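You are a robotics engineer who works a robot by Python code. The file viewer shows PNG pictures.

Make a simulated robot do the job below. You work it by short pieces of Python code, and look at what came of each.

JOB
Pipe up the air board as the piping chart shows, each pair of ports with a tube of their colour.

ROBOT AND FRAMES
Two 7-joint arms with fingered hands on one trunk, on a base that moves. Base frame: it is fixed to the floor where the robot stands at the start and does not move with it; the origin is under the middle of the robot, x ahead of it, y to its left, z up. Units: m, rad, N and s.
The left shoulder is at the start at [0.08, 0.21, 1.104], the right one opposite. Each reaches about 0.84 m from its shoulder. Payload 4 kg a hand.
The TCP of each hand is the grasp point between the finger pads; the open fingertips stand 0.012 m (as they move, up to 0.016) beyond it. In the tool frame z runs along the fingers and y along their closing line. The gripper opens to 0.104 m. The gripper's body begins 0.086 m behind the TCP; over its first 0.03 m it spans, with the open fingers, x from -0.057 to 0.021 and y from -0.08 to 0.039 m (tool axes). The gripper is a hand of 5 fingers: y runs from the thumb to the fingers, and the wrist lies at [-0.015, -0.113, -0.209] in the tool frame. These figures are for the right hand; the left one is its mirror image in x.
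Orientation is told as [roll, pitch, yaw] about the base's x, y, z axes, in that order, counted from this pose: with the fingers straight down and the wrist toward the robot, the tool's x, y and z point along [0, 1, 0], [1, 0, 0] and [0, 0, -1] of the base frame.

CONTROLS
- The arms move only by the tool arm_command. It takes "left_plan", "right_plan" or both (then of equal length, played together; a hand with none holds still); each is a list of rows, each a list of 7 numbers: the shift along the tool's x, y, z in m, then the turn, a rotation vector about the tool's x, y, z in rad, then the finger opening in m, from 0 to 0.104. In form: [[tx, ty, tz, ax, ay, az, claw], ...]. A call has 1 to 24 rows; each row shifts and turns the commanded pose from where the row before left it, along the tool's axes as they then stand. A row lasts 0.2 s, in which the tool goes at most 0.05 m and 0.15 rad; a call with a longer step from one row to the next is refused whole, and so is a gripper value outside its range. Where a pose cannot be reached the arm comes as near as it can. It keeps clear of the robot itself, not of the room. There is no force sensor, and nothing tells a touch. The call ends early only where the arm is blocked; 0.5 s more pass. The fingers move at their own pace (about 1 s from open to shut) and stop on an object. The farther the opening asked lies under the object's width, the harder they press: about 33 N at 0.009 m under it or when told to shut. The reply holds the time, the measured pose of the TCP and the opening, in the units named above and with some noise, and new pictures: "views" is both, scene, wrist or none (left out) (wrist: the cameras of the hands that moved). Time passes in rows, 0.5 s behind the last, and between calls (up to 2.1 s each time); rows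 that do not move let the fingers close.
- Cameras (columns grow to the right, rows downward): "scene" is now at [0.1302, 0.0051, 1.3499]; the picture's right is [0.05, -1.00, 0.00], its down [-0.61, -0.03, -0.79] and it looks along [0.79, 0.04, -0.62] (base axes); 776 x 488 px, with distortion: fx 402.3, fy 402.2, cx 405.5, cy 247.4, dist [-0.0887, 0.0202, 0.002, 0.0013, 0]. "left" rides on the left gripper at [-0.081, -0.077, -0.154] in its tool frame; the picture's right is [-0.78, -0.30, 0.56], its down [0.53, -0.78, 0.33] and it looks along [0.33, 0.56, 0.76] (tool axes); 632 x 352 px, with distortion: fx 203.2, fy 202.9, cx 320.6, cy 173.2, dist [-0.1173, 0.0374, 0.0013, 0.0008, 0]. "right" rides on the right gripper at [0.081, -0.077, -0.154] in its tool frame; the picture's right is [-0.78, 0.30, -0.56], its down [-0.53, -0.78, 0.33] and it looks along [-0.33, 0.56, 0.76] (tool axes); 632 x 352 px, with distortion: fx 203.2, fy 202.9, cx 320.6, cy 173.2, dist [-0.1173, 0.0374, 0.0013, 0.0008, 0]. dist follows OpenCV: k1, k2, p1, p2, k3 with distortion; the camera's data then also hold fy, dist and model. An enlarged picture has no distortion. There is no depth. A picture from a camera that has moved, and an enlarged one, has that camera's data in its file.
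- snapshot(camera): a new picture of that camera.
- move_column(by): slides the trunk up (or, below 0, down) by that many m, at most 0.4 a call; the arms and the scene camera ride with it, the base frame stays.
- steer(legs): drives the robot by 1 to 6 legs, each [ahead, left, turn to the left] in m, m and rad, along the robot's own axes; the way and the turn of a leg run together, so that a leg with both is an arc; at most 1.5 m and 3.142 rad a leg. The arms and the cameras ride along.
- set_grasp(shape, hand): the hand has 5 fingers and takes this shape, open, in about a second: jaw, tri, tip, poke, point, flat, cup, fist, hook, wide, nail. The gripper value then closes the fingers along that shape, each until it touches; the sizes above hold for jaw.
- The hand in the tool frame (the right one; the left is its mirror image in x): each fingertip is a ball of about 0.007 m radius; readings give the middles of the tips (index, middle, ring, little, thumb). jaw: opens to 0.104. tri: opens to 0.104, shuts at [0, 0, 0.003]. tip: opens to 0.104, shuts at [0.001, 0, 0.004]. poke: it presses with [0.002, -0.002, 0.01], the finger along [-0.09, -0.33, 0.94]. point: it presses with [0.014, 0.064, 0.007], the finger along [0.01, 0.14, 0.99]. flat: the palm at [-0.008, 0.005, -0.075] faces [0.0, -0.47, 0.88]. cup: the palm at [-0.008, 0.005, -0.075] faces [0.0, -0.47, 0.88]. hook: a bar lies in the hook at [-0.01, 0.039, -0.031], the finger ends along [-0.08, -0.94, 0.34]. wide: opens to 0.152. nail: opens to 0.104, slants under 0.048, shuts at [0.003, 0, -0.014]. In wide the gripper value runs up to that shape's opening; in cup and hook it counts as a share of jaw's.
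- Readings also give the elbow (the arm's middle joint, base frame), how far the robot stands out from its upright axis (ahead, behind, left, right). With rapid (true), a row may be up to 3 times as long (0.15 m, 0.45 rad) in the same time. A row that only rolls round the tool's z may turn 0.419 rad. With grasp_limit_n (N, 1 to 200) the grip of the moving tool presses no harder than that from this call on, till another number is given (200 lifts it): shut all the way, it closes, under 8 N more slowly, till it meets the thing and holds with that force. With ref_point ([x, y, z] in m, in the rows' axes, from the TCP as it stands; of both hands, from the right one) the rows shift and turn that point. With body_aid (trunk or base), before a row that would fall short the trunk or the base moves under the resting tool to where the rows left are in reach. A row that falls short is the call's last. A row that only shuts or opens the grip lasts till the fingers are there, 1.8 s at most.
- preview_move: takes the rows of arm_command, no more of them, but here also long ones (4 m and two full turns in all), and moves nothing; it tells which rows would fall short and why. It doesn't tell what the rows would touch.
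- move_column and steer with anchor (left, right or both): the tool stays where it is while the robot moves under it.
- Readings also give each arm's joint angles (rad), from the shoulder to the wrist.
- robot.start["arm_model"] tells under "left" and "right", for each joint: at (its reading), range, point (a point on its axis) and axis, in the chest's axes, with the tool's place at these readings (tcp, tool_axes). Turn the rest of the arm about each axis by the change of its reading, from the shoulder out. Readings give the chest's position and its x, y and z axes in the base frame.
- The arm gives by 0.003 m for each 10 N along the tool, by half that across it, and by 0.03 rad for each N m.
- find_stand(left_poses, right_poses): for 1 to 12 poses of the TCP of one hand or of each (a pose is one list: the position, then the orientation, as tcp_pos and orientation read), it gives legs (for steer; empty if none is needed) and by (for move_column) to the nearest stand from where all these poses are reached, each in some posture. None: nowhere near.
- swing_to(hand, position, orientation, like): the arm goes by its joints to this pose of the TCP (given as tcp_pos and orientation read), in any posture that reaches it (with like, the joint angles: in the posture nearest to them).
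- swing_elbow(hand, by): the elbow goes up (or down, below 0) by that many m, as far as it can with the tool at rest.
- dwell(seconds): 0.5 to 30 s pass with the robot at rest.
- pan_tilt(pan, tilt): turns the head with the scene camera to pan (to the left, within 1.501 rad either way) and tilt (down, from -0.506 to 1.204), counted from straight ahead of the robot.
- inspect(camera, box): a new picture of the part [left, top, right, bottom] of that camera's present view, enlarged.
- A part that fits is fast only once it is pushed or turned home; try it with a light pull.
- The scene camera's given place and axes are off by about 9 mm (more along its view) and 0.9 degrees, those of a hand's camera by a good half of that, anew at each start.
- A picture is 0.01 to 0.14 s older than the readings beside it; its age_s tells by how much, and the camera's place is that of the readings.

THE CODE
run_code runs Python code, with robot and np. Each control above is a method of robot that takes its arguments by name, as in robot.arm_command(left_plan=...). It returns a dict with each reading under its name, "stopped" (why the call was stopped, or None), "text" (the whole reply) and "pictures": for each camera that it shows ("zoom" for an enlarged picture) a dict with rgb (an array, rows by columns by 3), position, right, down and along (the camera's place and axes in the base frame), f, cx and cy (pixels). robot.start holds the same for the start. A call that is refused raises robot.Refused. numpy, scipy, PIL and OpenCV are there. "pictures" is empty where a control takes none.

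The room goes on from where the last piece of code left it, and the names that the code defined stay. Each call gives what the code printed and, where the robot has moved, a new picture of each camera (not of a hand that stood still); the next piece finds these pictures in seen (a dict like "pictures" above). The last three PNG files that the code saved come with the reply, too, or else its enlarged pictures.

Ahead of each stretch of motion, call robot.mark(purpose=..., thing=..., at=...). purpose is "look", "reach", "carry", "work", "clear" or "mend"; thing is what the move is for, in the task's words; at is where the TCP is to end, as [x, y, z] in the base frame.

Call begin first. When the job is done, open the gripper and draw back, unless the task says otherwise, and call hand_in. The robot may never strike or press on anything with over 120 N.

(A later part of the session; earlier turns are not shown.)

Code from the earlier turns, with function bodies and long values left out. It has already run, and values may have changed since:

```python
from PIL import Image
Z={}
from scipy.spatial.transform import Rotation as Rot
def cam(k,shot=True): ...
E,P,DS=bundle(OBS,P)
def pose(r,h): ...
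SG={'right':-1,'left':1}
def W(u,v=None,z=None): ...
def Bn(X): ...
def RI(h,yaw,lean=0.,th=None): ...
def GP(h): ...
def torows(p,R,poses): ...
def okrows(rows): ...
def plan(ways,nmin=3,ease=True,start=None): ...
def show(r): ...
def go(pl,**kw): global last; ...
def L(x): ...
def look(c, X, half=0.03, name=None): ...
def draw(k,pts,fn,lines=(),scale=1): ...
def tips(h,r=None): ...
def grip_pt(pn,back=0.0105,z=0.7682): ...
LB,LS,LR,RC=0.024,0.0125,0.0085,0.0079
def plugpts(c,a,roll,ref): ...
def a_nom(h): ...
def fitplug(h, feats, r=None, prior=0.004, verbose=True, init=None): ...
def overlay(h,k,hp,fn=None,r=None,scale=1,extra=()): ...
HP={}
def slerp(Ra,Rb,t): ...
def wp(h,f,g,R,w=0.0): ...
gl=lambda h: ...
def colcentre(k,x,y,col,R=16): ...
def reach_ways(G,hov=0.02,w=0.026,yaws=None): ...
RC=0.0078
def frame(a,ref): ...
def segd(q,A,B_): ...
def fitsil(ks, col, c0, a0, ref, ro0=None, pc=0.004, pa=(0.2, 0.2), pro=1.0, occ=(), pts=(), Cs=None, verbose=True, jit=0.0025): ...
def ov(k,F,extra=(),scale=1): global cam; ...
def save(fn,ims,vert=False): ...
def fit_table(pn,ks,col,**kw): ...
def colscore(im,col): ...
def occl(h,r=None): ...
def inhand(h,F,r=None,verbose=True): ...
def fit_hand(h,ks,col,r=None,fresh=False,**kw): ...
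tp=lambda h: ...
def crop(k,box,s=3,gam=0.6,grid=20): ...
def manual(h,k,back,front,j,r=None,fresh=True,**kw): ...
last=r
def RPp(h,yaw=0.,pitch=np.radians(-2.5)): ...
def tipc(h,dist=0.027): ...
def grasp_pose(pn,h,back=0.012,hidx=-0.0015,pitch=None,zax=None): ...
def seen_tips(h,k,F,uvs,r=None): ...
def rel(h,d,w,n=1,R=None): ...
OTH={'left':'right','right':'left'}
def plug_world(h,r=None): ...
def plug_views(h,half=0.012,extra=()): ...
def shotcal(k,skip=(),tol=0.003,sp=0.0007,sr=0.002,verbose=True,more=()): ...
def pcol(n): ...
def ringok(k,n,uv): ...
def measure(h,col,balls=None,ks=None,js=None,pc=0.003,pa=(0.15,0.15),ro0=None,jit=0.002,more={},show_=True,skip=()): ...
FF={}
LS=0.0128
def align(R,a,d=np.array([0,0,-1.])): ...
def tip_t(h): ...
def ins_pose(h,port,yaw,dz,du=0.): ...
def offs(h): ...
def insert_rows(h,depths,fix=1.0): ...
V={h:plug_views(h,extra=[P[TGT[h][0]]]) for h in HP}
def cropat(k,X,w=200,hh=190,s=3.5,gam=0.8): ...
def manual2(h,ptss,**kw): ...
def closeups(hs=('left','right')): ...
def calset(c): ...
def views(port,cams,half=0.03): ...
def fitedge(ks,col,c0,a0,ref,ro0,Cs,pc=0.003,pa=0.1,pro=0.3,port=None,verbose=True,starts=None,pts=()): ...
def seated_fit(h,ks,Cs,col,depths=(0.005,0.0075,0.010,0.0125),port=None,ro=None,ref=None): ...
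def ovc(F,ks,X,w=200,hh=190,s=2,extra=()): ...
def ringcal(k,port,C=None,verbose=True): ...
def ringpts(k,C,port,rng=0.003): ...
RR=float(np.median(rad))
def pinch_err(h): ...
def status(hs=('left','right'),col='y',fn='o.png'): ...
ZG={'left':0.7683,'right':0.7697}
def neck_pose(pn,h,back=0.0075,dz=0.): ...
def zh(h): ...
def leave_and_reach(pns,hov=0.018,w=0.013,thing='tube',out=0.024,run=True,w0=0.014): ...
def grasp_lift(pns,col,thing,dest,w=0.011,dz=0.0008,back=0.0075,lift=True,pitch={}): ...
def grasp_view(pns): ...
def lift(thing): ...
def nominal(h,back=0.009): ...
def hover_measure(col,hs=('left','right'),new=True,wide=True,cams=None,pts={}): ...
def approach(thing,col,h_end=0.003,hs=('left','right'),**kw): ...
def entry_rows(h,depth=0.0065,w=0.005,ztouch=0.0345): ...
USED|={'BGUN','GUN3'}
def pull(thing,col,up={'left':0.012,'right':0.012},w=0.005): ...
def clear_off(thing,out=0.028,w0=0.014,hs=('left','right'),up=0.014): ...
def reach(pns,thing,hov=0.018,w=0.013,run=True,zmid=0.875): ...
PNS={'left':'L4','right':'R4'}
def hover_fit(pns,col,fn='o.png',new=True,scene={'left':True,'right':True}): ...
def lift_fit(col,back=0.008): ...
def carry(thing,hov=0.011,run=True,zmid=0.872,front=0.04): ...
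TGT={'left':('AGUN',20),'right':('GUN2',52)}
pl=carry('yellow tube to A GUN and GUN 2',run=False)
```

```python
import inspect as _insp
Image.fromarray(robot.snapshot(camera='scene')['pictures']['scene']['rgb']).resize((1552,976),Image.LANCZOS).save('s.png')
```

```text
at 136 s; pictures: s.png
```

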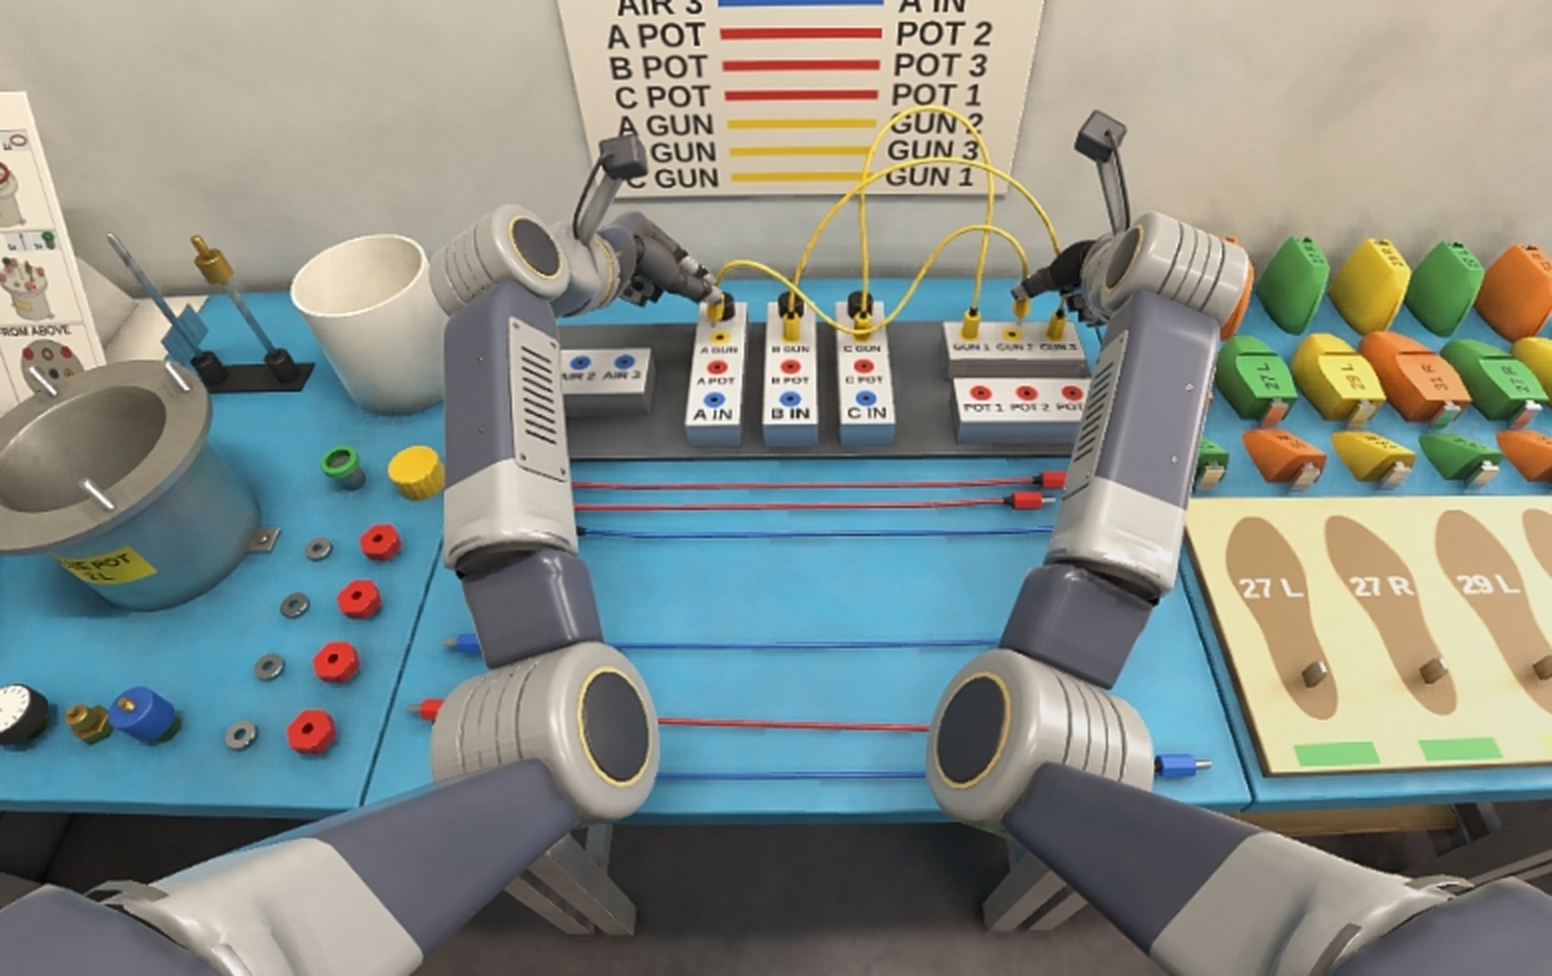

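```python
X=P['AGUN']+[0,0,0.025]
ks=[look('scene',X,0.035),look('left',X,0.045),look('right',X,0.05)]
save('o.png',[Z[k]['rgb'] for k in ks],vert=True)
save('w.png',[robot.snapshot(camera=c)['pictures'][c]['rgb'] for c in ('left','right')],vert=True)
print(ks)
for h in ('left','right'): print(h,Bn(pose(last,h)[0]),pinch_err(h)*1000, last[h+'_opening'] if h+'_opening' in last else None)
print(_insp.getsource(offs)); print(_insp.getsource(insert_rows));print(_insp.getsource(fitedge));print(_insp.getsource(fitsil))
```

```text
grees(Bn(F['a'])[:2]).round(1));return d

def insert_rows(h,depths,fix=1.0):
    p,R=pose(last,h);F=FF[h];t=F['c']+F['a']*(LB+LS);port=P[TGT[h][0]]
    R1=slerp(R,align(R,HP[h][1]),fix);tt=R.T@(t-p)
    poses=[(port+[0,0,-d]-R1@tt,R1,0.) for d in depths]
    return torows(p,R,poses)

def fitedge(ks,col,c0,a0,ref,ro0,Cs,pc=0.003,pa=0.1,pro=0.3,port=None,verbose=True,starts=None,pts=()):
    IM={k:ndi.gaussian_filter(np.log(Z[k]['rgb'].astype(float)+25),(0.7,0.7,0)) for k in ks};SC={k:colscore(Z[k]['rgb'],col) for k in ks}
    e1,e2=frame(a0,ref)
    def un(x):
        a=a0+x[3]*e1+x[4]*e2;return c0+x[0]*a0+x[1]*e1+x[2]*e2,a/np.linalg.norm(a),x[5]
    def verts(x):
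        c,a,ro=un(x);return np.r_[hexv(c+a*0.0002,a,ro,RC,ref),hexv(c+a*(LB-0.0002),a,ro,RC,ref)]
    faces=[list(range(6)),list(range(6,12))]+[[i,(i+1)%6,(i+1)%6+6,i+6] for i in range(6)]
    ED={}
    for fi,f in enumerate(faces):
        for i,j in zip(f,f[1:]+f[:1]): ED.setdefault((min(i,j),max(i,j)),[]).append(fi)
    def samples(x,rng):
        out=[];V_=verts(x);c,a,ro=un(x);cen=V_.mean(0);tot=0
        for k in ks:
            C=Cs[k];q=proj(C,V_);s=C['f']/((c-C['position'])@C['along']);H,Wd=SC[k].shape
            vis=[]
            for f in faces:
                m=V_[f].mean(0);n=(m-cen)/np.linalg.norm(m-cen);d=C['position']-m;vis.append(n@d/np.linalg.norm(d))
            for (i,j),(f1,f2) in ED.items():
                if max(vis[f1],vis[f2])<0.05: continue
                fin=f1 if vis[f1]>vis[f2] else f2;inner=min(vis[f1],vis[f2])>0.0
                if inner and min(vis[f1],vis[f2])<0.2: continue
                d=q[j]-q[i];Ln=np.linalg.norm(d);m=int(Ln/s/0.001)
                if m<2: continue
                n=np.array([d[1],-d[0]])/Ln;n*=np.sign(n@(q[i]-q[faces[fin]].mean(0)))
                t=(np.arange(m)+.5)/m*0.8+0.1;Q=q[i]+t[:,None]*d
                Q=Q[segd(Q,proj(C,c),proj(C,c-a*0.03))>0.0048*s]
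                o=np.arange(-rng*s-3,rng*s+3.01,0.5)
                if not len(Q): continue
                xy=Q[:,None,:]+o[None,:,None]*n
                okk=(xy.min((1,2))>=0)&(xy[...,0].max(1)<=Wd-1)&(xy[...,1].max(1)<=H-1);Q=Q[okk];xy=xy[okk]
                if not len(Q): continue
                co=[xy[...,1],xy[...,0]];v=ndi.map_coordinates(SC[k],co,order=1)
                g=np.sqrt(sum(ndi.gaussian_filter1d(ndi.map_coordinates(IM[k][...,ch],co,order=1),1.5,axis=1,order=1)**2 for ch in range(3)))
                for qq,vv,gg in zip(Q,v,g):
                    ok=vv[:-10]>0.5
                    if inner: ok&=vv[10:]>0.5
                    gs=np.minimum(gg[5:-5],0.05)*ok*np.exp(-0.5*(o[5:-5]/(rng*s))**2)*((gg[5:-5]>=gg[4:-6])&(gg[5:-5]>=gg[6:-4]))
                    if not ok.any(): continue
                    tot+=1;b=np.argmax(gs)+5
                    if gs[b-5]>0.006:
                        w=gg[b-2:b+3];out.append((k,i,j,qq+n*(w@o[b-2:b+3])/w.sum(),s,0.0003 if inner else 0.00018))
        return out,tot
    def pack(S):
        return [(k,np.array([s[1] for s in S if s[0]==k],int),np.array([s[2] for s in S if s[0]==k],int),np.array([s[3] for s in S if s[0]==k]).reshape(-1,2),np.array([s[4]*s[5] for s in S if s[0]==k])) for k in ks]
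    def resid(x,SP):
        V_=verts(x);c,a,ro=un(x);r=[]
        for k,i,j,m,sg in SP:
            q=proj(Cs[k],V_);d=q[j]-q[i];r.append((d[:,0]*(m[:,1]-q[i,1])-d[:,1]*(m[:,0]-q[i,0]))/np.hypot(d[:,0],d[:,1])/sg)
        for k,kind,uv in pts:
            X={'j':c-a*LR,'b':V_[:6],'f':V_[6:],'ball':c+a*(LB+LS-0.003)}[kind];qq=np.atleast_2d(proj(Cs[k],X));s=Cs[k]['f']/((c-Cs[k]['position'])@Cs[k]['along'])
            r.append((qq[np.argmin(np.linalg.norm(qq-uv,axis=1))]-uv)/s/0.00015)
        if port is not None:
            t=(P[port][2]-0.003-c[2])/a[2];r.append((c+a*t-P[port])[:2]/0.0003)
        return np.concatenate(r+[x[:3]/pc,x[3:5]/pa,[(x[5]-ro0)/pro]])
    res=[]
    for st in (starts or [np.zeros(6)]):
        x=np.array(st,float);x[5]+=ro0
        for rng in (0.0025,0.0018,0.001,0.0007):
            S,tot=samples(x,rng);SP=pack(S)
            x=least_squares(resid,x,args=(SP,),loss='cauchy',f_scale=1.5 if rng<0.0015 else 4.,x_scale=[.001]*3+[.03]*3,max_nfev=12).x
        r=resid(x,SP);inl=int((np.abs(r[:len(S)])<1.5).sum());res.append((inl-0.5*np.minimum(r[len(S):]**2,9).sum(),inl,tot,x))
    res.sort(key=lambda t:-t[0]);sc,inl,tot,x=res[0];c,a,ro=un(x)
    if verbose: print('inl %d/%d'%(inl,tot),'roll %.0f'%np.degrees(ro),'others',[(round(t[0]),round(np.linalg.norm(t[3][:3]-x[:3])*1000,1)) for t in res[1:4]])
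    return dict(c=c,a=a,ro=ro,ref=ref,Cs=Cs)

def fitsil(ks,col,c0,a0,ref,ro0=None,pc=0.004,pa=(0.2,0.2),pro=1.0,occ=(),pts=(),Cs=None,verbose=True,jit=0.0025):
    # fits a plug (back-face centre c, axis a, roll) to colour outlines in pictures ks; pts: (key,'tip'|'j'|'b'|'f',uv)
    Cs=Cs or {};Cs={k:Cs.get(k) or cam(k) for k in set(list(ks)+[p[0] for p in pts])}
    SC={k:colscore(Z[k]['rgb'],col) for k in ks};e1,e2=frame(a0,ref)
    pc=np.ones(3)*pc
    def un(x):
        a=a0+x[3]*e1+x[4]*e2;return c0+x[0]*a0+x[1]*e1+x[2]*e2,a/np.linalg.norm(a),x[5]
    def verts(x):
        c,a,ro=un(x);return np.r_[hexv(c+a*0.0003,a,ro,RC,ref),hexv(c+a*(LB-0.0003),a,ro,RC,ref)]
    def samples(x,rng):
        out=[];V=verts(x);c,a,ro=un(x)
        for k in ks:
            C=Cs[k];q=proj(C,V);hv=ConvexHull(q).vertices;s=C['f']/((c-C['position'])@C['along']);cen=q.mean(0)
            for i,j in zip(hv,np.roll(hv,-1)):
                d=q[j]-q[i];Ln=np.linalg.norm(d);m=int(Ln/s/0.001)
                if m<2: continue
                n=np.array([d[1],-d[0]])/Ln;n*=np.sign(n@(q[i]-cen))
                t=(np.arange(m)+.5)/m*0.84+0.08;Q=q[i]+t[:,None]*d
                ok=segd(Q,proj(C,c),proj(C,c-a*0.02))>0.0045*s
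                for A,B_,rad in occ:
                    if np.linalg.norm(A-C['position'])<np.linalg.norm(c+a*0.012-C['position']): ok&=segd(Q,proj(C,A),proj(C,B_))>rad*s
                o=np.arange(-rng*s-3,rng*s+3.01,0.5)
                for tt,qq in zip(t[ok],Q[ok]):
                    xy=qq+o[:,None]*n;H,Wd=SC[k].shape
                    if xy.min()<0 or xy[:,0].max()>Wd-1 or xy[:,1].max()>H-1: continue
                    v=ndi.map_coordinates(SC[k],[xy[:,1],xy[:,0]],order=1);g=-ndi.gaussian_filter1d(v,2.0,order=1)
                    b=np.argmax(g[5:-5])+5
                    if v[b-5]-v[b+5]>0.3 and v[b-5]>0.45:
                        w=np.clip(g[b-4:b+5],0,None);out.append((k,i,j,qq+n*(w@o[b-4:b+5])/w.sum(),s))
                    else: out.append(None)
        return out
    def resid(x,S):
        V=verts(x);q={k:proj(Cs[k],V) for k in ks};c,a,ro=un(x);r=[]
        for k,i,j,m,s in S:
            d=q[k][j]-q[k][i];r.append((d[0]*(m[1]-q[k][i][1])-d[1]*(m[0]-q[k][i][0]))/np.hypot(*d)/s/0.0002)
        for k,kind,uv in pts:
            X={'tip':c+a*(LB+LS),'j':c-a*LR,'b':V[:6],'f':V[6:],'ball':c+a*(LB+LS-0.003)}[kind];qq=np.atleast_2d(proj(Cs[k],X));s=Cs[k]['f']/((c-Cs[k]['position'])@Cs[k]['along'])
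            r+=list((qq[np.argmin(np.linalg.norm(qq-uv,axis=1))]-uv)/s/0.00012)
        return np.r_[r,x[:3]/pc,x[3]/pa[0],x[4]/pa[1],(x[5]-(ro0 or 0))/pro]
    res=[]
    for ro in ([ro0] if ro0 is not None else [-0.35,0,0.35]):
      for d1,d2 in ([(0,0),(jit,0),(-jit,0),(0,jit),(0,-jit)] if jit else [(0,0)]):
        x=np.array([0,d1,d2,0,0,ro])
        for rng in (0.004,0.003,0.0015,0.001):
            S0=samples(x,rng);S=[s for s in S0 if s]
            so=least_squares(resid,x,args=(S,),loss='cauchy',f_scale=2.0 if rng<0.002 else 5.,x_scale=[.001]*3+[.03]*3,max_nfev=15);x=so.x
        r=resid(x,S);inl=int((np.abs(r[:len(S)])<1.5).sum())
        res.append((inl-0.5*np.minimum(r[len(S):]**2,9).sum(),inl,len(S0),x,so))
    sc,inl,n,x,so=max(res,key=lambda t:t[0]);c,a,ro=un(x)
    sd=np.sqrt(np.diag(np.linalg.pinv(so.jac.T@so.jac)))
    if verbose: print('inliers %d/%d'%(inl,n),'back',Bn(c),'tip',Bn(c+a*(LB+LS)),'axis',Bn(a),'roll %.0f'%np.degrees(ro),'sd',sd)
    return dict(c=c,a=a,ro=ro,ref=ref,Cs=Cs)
at 136 s; pictures: o.png, w.png
```

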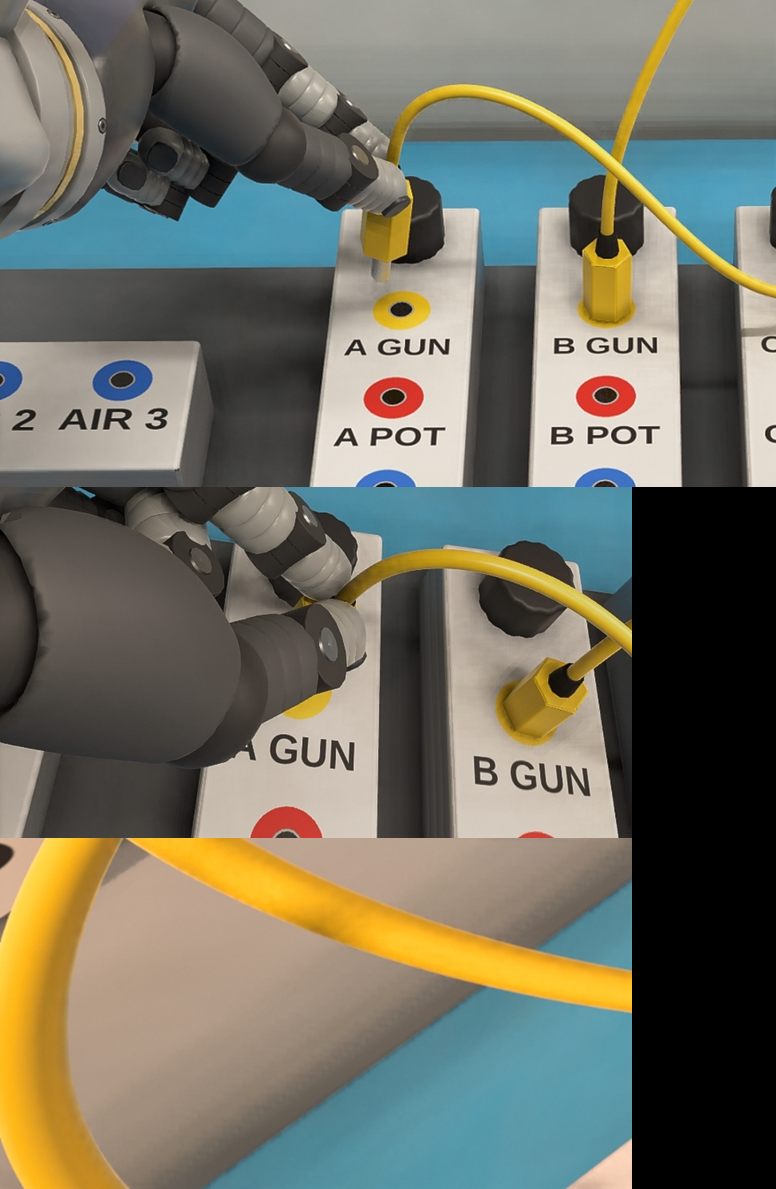

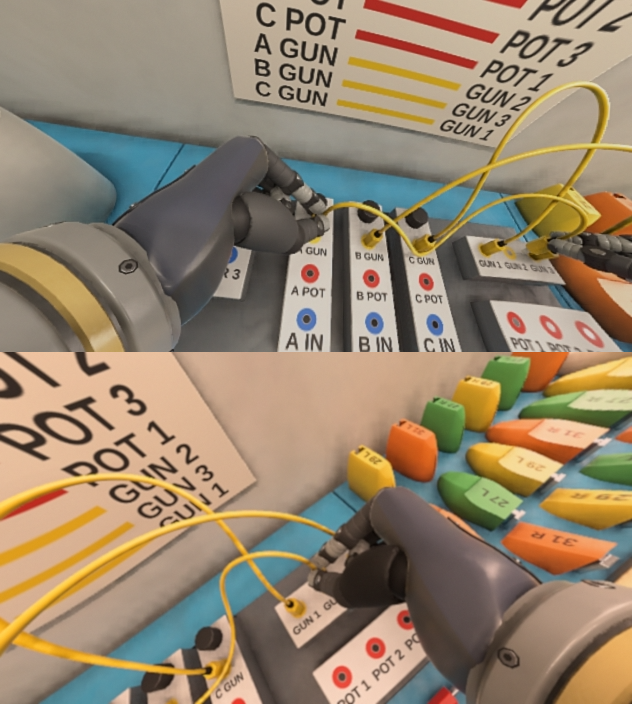

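```python
CAMS={'left':('scene',),'right':('scene','left')}
def hover_measure(col,hs=('left','right'),new=True,wide=True,cams=None,pts={}):
    ims=[]
    for h in hs:
        port=TGT[h][0];c,a=plug_world(h);X=(c+P[port])/2
        if new: V[h]=tuple(look(cm,X,0.025 if cm=='scene' else 0.034) for cm in (cams or CAMS.get(h) or ('scene',OTH[h])))
        ks=V[h];Cs={}
        for k in ks:
            C=shotcal(k,verbose=False,skip=[port],sp=0.0012,sr=0.003)
            try: C=ringcal(k,port,C)
            except Exception as e: print('no ring in',k)
            Cs[k]=C
        ref=pose(last,h)[1]@(np.cross([0,1.,0],a_nom(h))*SG[h])
        F0=fitsil(ks,col,c,a,ref,ro0=HP[h][2],pro=0.3,occ=occl(h),Cs=Cs,pc=0.003,pa=(0.1,0.1),jit=0.0025 if wide else 0.001,verbose=False,pts=pts.get(h,()))
        st=[np.zeros(6)]+[np.eye(6)[i]*s*d for i,d in ((0,.0015),(1,.001),(2,.001),(5,.2)) for s in (-1,1)]
        F=fitedge(ks,col,F0['c'],F0['a'],ref,F0['ro'],Cs,pc=0.003,pa=0.08,starts=st,pts=pts.get(h,()))
        FF[h]=F;inhand(h,F);offs(h)
        ims.append(np.concatenate(ovc(F,ks,X,w=260,hh=240),1))
    save('o.png',ims,vert=True)
hover_measure('y')
for h in ('left','right'): print(h,'pinch-port',(pinch_err(h)*1000).round(1))
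print(LB,LS,LR,RC,RR)
```

```text
s_269 ring pts 74 / 72 shift mm [-0.1  -0.23]
inl 54/67 roll -10 others [(53, np.float64(1.6)), (52, np.float64(2.0)), (52, np.float64(0.2))]
left pivot 8.3 side 5.2 roll -10 tips (along,up,side) mm [[-6.8, 4.3, 5.0], [-8.0, 6.9, -10.5]]
  >> left AGUN tip offset mm [4.94 5.69 9.84] axis tilt deg [0.7 9.4]
s_270 ring pts 74 / 72 shift mm [-0.03 -0.52]
l_271 ring pts 59 / 57 shift mm [2.09 0.78]
inl 193/207 roll -2 others [(187, np.float64(0.1)), (184, np.float64(0.1)), (183, np.float64(0.1))]
right pivot 5.3 side 8.5 roll -2 tips (along,up,side) mm [[-4.8, 1.3, 9.5], [-5.9, 3.2, -6.1]]
  >> right GUN2 tip offset mm [-2.77 -2.93 15.4 ] axis tilt deg [-3.3 -4.2]
left pinch-port [-0.1  2.8 54.1]
right pinch-port [-1.  -2.6 57.6]
0.024 0.0128 0.0085 0.0078 0.00955150098361987
at 136 s; pictures: o.png
```

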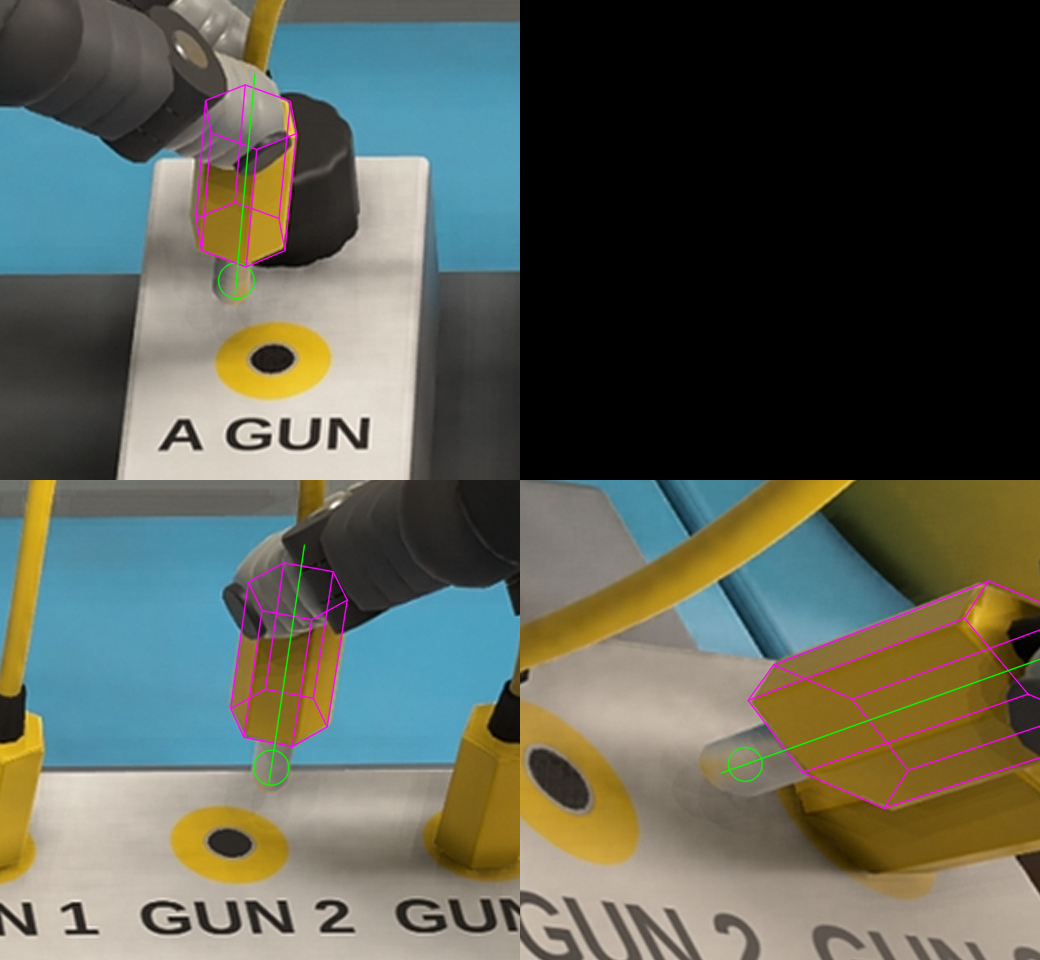

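```python
def approach(thing,col,h_end=0.004,hs=('left','right'),**kw):
    pl={};he=h_end if isinstance(h_end,dict) else {h:h_end for h in hs}
    for h in hs:
        z=(FF[h]['c']+FF[h]['a']*(LB+LS)-P[TGT[h][0]])[2];e=he[h]
        rows=insert_rows(h,[-(z*0.75+e*.25),-(z*.35+e*.65),-e]);pl[h+'_plan']=rows
    robot.mark(purpose='carry',thing=thing,at=L(ins_pose(hs[-1],*TGT[hs[-1]],he[hs[-1]])[0]))
    go(pl);hover_measure(col,hs=hs,wide=False,**kw)
# slide the one-camera fit of the left plug along the view ray till the neck is between the finger tips
F=FF['left'];o=F['Cs'][V['left'][0]]['position'];d=F['c']-o;d/=np.linalg.norm(d)
ti,tb=tips('left');e=(ti-tb)/np.linalg.norm(ti-tb);mid=(ti+tb)/2
s=((mid-(F['c']-F['a']*0.0075))@e)/(d@e);print('slide',s)
F['c']=F['c']+d*s*0.8;inhand('left',F);offs('left')
for h in TGT: print(h,np.round(insert_rows(h,[-0.012,-0.008,-0.005]),4))
```

```text
slide -0.004465866194468305
left pivot 8.3 side 5.2 roll -10 tips (along,up,side) mm [[-4.6, 3.4, 7.7], [-5.8, 6.0, -7.9]]
  >> left AGUN tip offset mm [ 2.14  5.31 12.03] axis tilt deg [0.7 9.4]
left [[ 0.0023 -0.0008 -0.0013  0.0502 -0.15   -0.0467  0.    ]
 [ 0.0032  0.0004  0.0023  0.      0.      0.      0.    ]
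 [ 0.0024  0.0003  0.0017  0.      0.      0.      0.    ]]
right [[-0.0028  0.0008  0.0026  0.0234  0.09    0.0077  0.    ]
 [-0.0031  0.0006  0.0025  0.      0.      0.      0.    ]
 [-0.0023  0.0004  0.0019  0.      0.      0.      0.    ]]
at 136 s; pictures: none, as the robot has not moved
```

```python
def insert_rows(h,depths,fix=1.0):
    p,R=pose(last,h);F=FF[h];t=F['c']+F['a']*(LB+LS);port=P[TGT[h][0]]
    R1=slerp(R,align(R,HP[h][1]),fix);tt=R.T@(t-p);n=len(depths);poses=[];off=(t-port)*[1,1,0]
    for i,d in enumerate(depths):
        f=min(1,(i+1)/max(1,n-1));Ri=slerp(R,R1,f)
        poses.append((port+off*(1-f)+[0,0,-d]-Ri@tt,Ri,0.))
    return torows(p,R,poses)
approach('yellow tube A GUN - GUN 2','y',h_end={'left':0.006,'right':0.004})
for h in ('left','right'): print(h,'pinch-port',(pinch_err(h)*1000).round(1))
```

```text
t 136.6 stopped None
left pinch [1.0308 0.4318 0.851 ] ori [-54.7   5.4  19.7] w 0.0002 q [-0.298, 0.876, 0.644, 1.019, 0.279, -1.033, 0.328] tips [-0.0006, 0.006, 0.0051] [0.0011, -0.0096, 0.0031]
right pinch [1.0328 0.1414 0.848 ] ori [ 51.9   8.5 -51.2] w 0.0 q [-0.321, 0.806, 0.73, 1.23, -0.152, -0.96, 0.82] tips [0.0013, 0.006, 0.0049] [-0.0008, -0.0096, 0.0041]
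chest [0.3066 0.3521 1.1045]
s_272 ring pts 66 / 64 shift mm [-0.1 -0.2]
inl 66/67 roll -8 others [(65, np.float64(0.2)), (65, np.float64(0.2)), (65, np.float64(0.2))]
left pivot 8.8 side 8.7 roll -8 tips (along,up,side) mm [[-0.9, 2.5, 12.2], [-3.1, 5.1, -3.3]]
  >> left AGUN tip offset mm [-3.09  0.35  9.05] axis tilt deg [3.1 1.2]
s_273 ring pts 65 / 65 shift mm [ 0.09 -0.34]
l_274 ring pts 45 / 44 shift mm [ 1.41 -0.02]
inl 179/203 roll 0 others [(174, np.float64(0.1)), (171, np.float64(0.2)), (167, np.float64(0.5))]
right pivot 5.1 side 8.2 roll 0 tips (along,up,side) mm [[-3.8, 1.3, 8.1], [-4.9, 3.2, -7.5]]
  >> right GUN2 tip offset mm [0.68 0.66 4.09] axis tilt deg [0.4 0.7]
left pinch-port [-2.3  4.6 48. ]
right pinch-port [-1.1 -1.5 45.2]
at 137 s; pictures: scene, right, left, o.png
```

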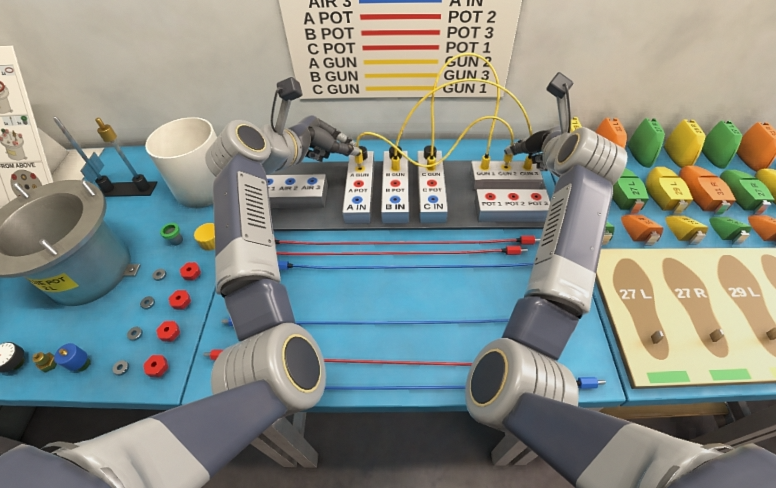

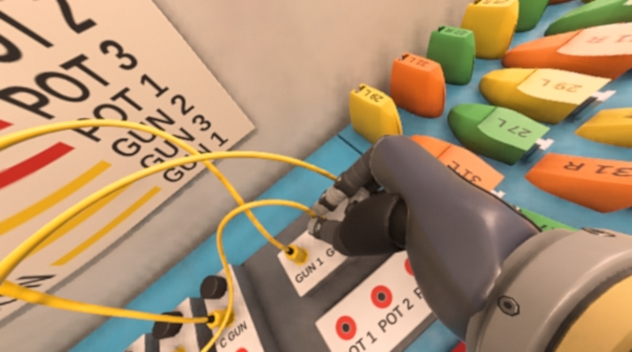

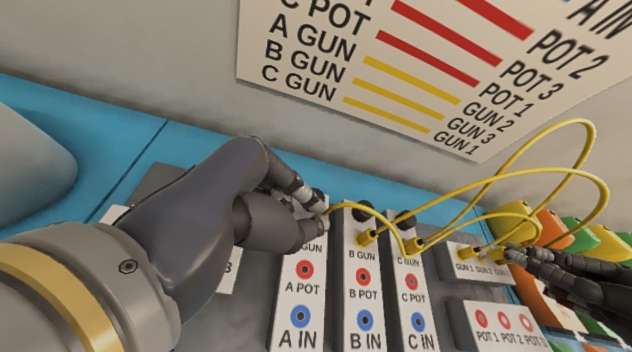

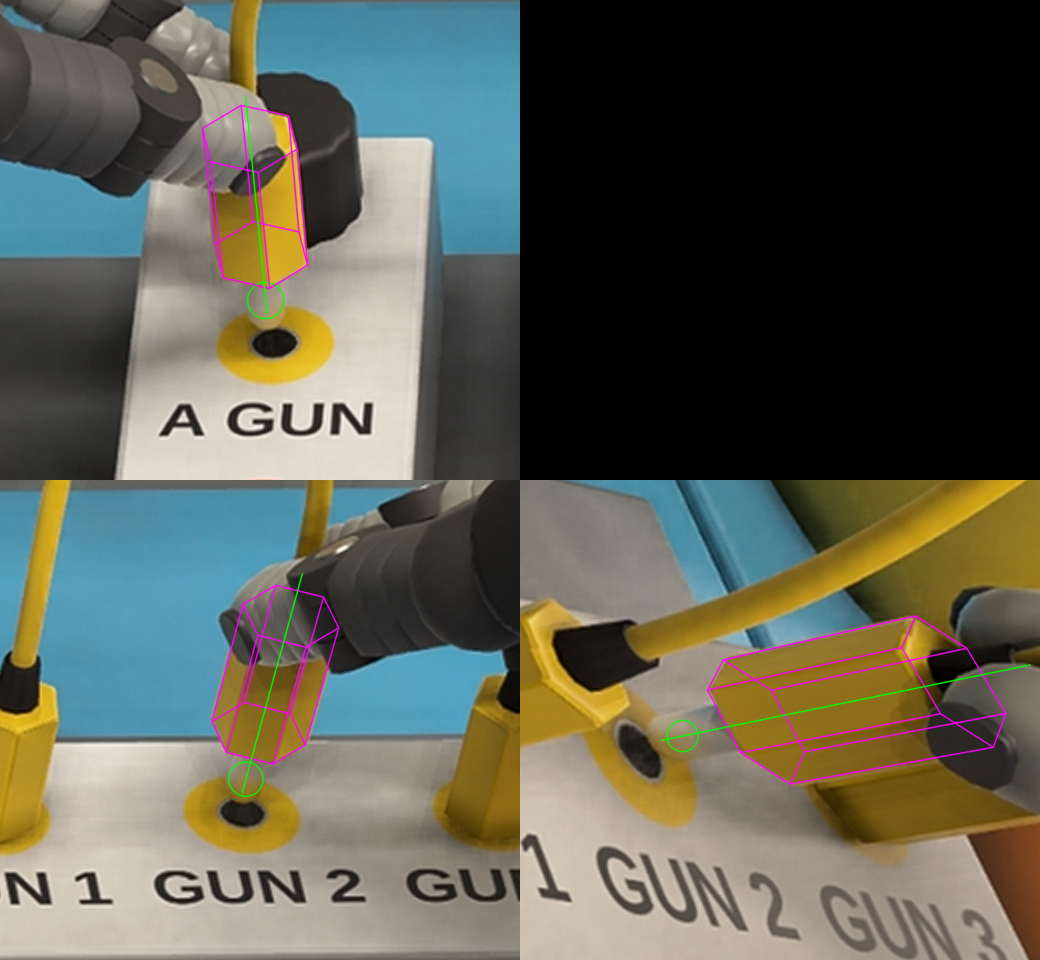

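```python
def slide_ray(h,wt=0.85):
    F=FF[h];o=F['Cs'][V[h][0]]['position'];d=F['c']-o;d/=np.linalg.norm(d)
    ti,tb=tips(h);e=(ti-tb)/np.linalg.norm(ti-tb);mid=(ti+tb)/2
    s=((mid-(F['c']-F['a']*0.005))@e)/(d@e);print('slide',s)
    F['c']=F['c']+d*s*wt;inhand(h,F);offs(h)
slide_ray('left')
def entry_rows(h,depth=0.0065,w=0.005,ztouch=0.0345,fix=1.0):
    p,R=pose(last,h);F=FF[h];t=F['c']+F['a']*(LB+LS);port=P[TGT[h][0]];z=(t-port)[2]
    R1=slerp(R,align(R,HP[h][1]),fix);tt=R.T@(t-p)
    poses=[(port+[0,0,d]-R1@tt,R1,0.) for d in (min(z,0.004)*0.6,0.0,-0.0032,-depth)]
    ti,tb=tips(h);m=R.T@((ti+tb)/2-p)
    poses.append((poses[-1][0],R1,w))
    g0=poses[-1][0]+R1@m;z0=(g0-port)[2];R2=RI(h,np.radians(TGT[h][1]))
    gc=port+W(-0.0003,0.0005,0)
    print(h,'centring shift mm',(Bn(gc-g0)[:2]*1000).round(1),'pinch height',round(z0,4),'level deg',np.degrees(Rot.from_matrix(R1.T@R2).magnitude()).round(1))
    Rm=slerp(R1,R2,0.55);gm=gc*0.7+g0*0.3;gm[2]=g0[2]
    poses+=[(gm-Rm@m,Rm,w),(gc+[0,0,(z0+ztouch)/2]-R2@m,R2,w),(gc+[0,0,ztouch]-R2@m,R2,w)]
    return torows(p,R,poses)
pl={'left_plan':entry_rows('left',fix=0.4),'right_plan':entry_rows('right')}
print(np.round(pl['left_plan'],4));print(np.round(pl['right_plan'],4))
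```

```text
slide 0.004941297928505355
left pivot 8.8 side 8.7 roll -8 tips (along,up,side) mm [[-3.7, 3.2, 9.1], [-5.8, 5.8, -6.4]]
  >> left AGUN tip offset mm [0.19 0.8  6.46] axis tilt deg [3.1 1.2]
left centring shift mm [ 1.3 -3.6] pinch height 0.0351 level deg 11.0
right centring shift mm [1.2 2.1] pinch height 0.0347 level deg 9.7
[[ 0.0029  0.001   0.0029  0.0135 -0.0008 -0.0189  0.    ]
 [ 0.0019  0.0003  0.0014  0.      0.      0.      0.    ]
 [ 0.0026  0.0004  0.0018  0.      0.      0.      0.    ]
 [ 0.0027  0.0004  0.0019  0.      0.      0.      0.    ]
 [ 0.      0.      0.      0.      0.      0.      0.005 ]
 [-0.002  -0.0002  0.0022 -0.0433  0.0833  0.048   0.005 ]
 [-0.0009 -0.0002  0.001  -0.0354  0.0682  0.0392  0.005 ]
 [ 0.0002  0.      0.0002  0.      0.      0.      0.005 ]]
[[-0.0015  0.0001  0.0007 -0.005  -0.0127 -0.0033  0.    ]
 [-0.0018  0.0003  0.0015  0.      0.      0.      0.    ]
 [-0.0025  0.0005  0.002   0.      0.      0.      0.    ]
 [-0.0025  0.0005  0.0021  0.      0.      0.      0.    ]
 [ 0.      0.      0.      0.      0.      0.      0.005 ]
 [ 0.0013 -0.0009  0.0012 -0.0575 -0.0484 -0.0544  0.005 ]
 [ 0.0006 -0.0005  0.0005 -0.047  -0.0396 -0.0445  0.005 ]
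 [-0.0001  0.      0.0001  0.      0.      0.      0.005 ]]
at 137 s; pictures: none, as the robot has not moved
```

```python
TH_='yellow tube A GUN - GUN 2'
robot.mark(purpose='work',thing=TH_,at=L(P['GUN2']+[0,0,0.0345]))
go(pl);USED|={'AGUN','GUN2'}
def status(hs=('left','right'),col='y',fn='o.png'):
    ims=[]
    for h in hs:
        port=TGT[h][0];X=P[port]+[0,0,0.024];ks=tuple(look(cm,X,0.025 if cm=='scene' else 0.032) for cm in (CAMS.get(h) or ('scene',OTH[h])))
        Cs={}
        for k in ks:
            if k[0]=='s': Cs[k]=shotcal(k,verbose=False)
            else:
                try: Cs[k]=ringcal(k,port,verbose=False)
                except Exception: Cs[k]=cam(k)
        V[h]=ks
        print(h,'pinch-port (read) mm',(pinch_err(h)*1000).round(1));FF[h]=seated_fit(h,ks,Cs,col)
        ims.append(np.concatenate(ovc(FF[h],ks,X,w=240,hh=220,extra=tp(h)),1))
    save(fn,ims,vert=True)
status(col='y')
```

```text
t 139.3 stopped None
left pinch [1.0311 0.4268 0.838 ] ori [-46.1  -0.3  20. ] w 0.0087 q [-0.328, 0.855, 0.576, 1.037, 0.161, -0.969, 0.325] tips [-0.001, 0.009, 0.0026] [0.0006, -0.0064, 0.0017]
right pinch [1.0322 0.145  0.839 ] ori [ 45.9   0.2 -52.2] w 0.0061 q [-0.361, 0.773, 0.679, 1.232, -0.311, -0.88, 0.857] tips [0.001, 0.0089, 0.0038] [-0.0002, -0.0108, 0.0035]
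chest [0.3061 0.3523 1.1045]
left pinch-port (read) mm [ 0.6  1.8 36.6]
inl 17/47 roll 1 others [(11, np.float64(4.4)), (6, np.float64(11.1)), (5, np.float64(8.2))]
  >> AGUN gap mm -3.6 top leans (u,v) deg [ 9.2 -1.6] tip off [-2.2  0.5]
right pinch-port (read) mm [-1.6  1.  36.7]
inl 146/175 roll 3 others [(140, np.float64(2.6)), (137, np.float64(5.9)), (137, np.float64(6.0))]
  >> GUN2 gap mm 8.9 top leans (u,v) deg [2.1 0.5] tip off [0.1 0.2]
at 141 s; pictures: scene, right, left, o.png
```

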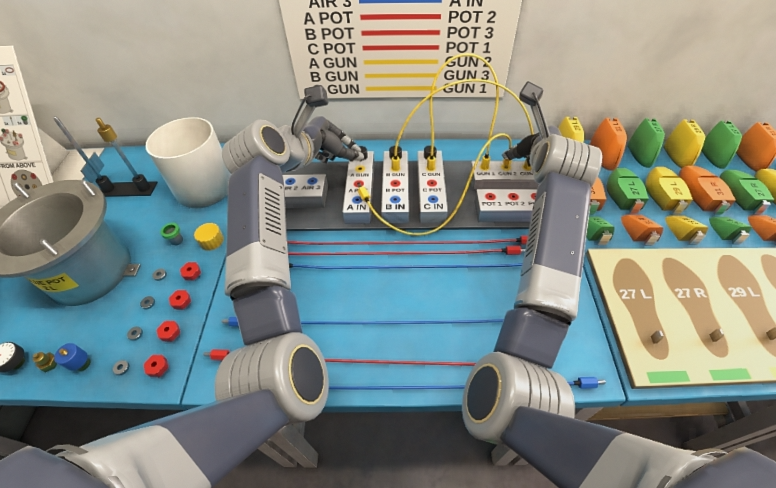

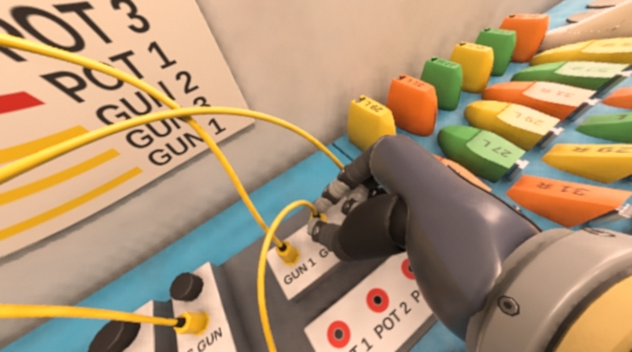

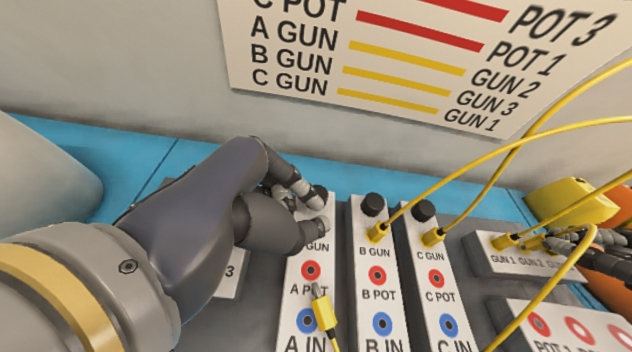

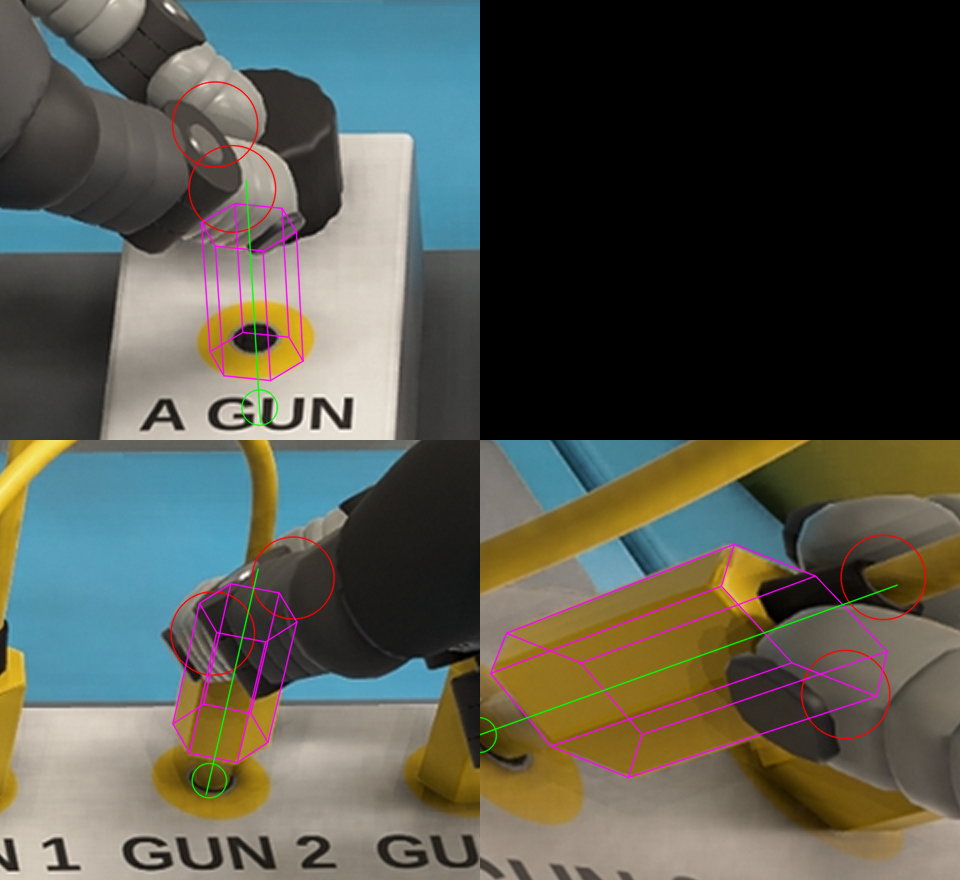

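```python
USED.discard('AGUN')
robot.mark(purpose='work',thing=TH_,at=L(P['GUN2']+[0,0,0.027]))
go({'right_plan':rel('right',[0.0008,-0.0003,-0.017],0.005,6)})
status(('right',),col='y')
X=(P['APOT']+P['AIN'])/2+[0,0,0.01]
kk=[look('scene',X,0.04),look('left',X,0.05)]
save('l.png',[Z[k]['rgb'] for k in kk],vert=True)
```

```text
t 142.3 stopped None
left pinch [1.0315 0.4284 0.8385] ori [-46.2  -0.3  20. ] w 0.0047 q [-0.326, 0.857, 0.576, 1.028, 0.162, -0.965, 0.325] tips [-0.0005, 0.0102, 0.0038] [-0.0003, -0.0111, 0.0029]
right pinch [1.033  0.1424 0.8304] ori [ 46.6  -0.3 -52.5] w 0.0017 q [-0.37, 0.764, 0.707, 1.211, -0.305, -0.831, 0.845] tips [0.0003, 0.0114, 0.0051] [0.0028, -0.0126, 0.0038]
chest [0.3023 0.3545 1.1031]
right pinch-port (read) mm [ 0.5 -1.  28.3]
inl 76/109 roll -13 others [(64, np.float64(2.7)), (63, np.float64(4.7)), (62, np.float64(0.8))]
  >> GUN2 gap mm 6.3 top leans (u,v) deg [ 3.4 -0.3] tip off [-1.5  1.9]
at 143 s; pictures: scene, right, o.png, l.png
```

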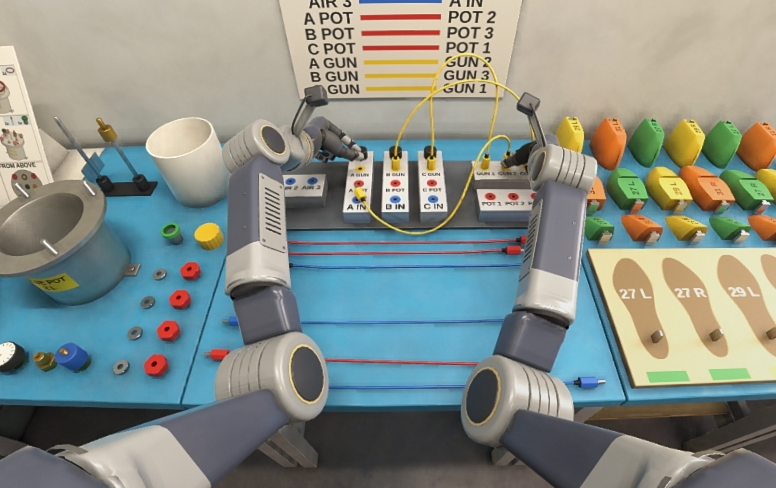

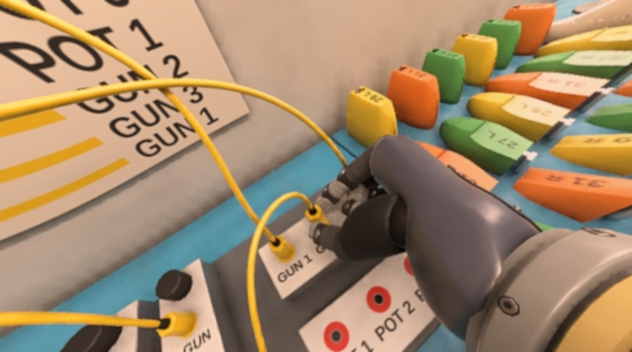

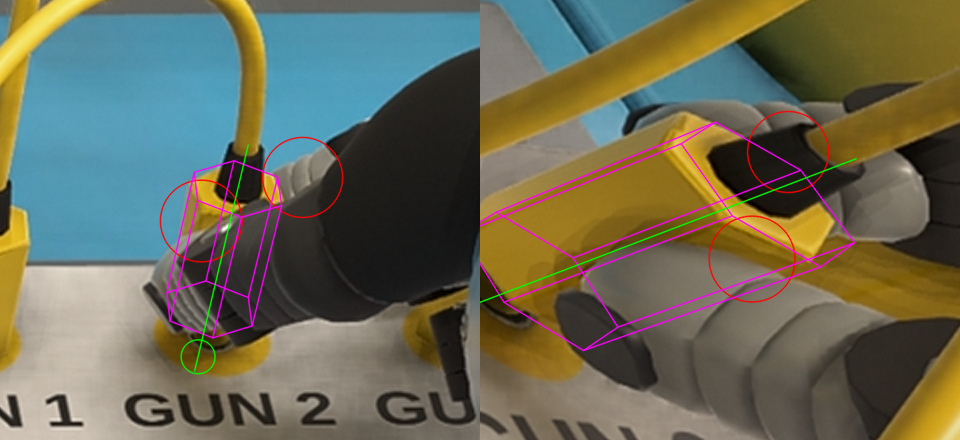

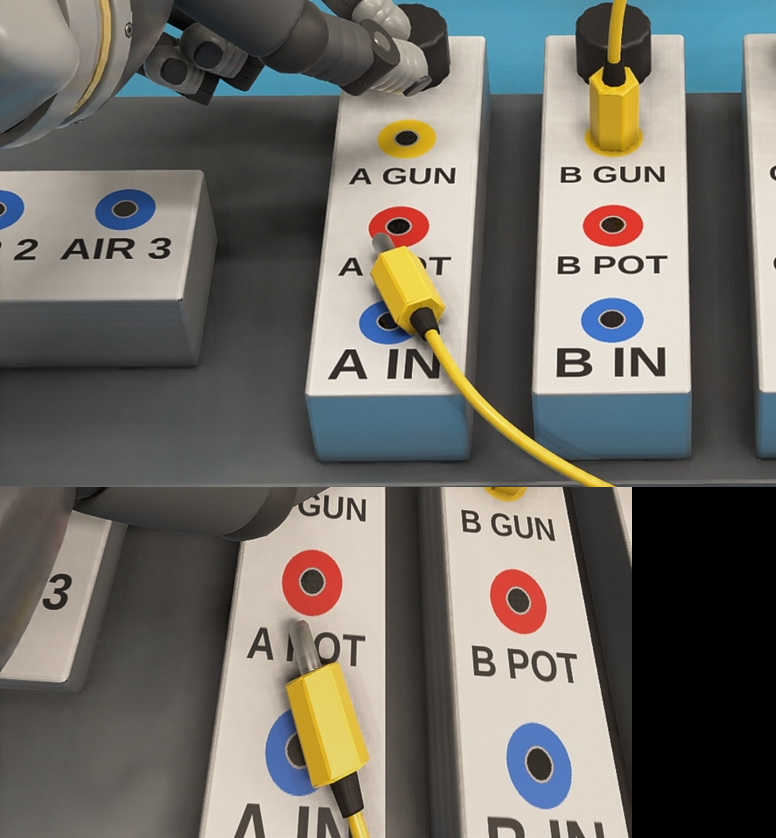

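```python
def refresh():
    global last
    r=robot.snapshot(camera='scene')
    if 'left_tcp_pos' in r: last=r
    else: print('no readings in snapshot',list(r.keys()))
    return r
r=refresh();show(last)
print(pinch_err('right')*1000)
status(('right',),col='y')
print(ZG,SG)
```

```text
no readings in snapshot ['stopped', 'text', 'taken', 'pictures']
t 142.3 stopped None
left pinch [1.0315 0.4284 0.8385] ori [-46.2  -0.3  20. ] w 0.0047 q [-0.326, 0.857, 0.576, 1.028, 0.162, -0.965, 0.325] tips [-0.0005, 0.0102, 0.0038] [-0.0003, -0.0111, 0.0029]
right pinch [1.033  0.1424 0.8304] ori [ 46.6  -0.3 -52.5] w 0.0017 q [-0.37, 0.764, 0.707, 1.211, -0.305, -0.831, 0.845] tips [0.0003, 0.0114, 0.0051] [0.0028, -0.0126, 0.0038]
chest [0.3023 0.3545 1.1031]
[ 0.5004 -1.0333 28.264 ]
right pinch-port (read) mm [ 0.5 -1.  28.3]
inl 77/112 roll -14 others [(67, np.float64(5.0)), (66, np.float64(0.8)), (64, np.float64(4.6))]
  >> GUN2 gap mm 5.9 top leans (u,v) deg [ 3.4 -0.3] tip off [-1.4  1.8]
{'left': 0.7683, 'right': 0.7697} {'right': -1, 'left': 1}
at 143 s; pictures: o.png
```

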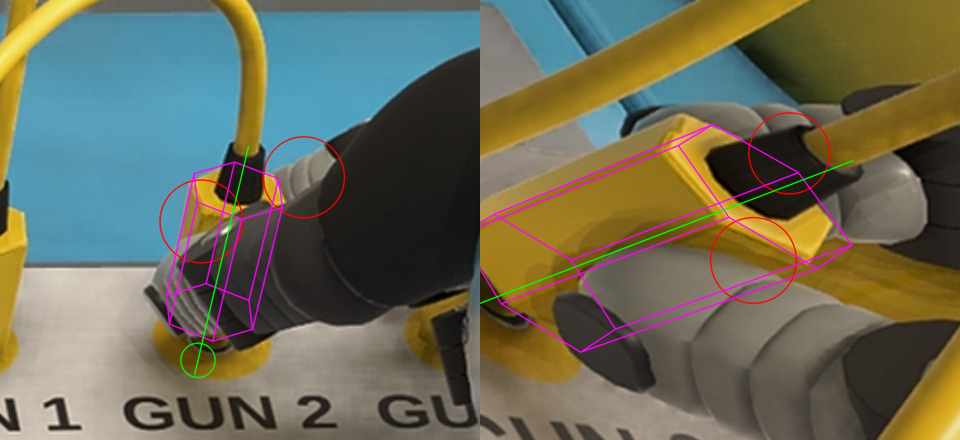

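```python
last=robot.dwell(seconds=0.5);show(last);print(pinch_err('right')*1000)
h='right';X=P['GUN2']+[0,0,0.024]
ks=(look('scene',X,0.025),look('left',X,0.04),look('right',X,0.04))
save('o.png',[draw(k,tp('right'),None,[],1) for k in ks],vert=True)
```

```text
t 143.5 stopped None
left pinch [1.032  0.4279 0.8372] ori [-46.1  -0.3  20. ] w 0.0047 q [-0.328, 0.855, 0.576, 1.033, 0.162, -0.969, 0.325] tips [-0.0005, 0.0102, 0.0038] [-0.0003, -0.0111, 0.0029]
right pinch [1.0324 0.1427 0.8207] ori [ 45.8   0.1 -52.3] w 0.0056 q [-0.372, 0.759, 0.709, 1.203, -0.312, -0.829, 0.848] tips [0.0008, 0.0116, 0.0051] [-0.0016, -0.0118, 0.0028]
chest [0.3039 0.3534 1.1037]
[-1.1785 -2.2095 17.5591]
at 144 s; pictures: scene, o.png
```

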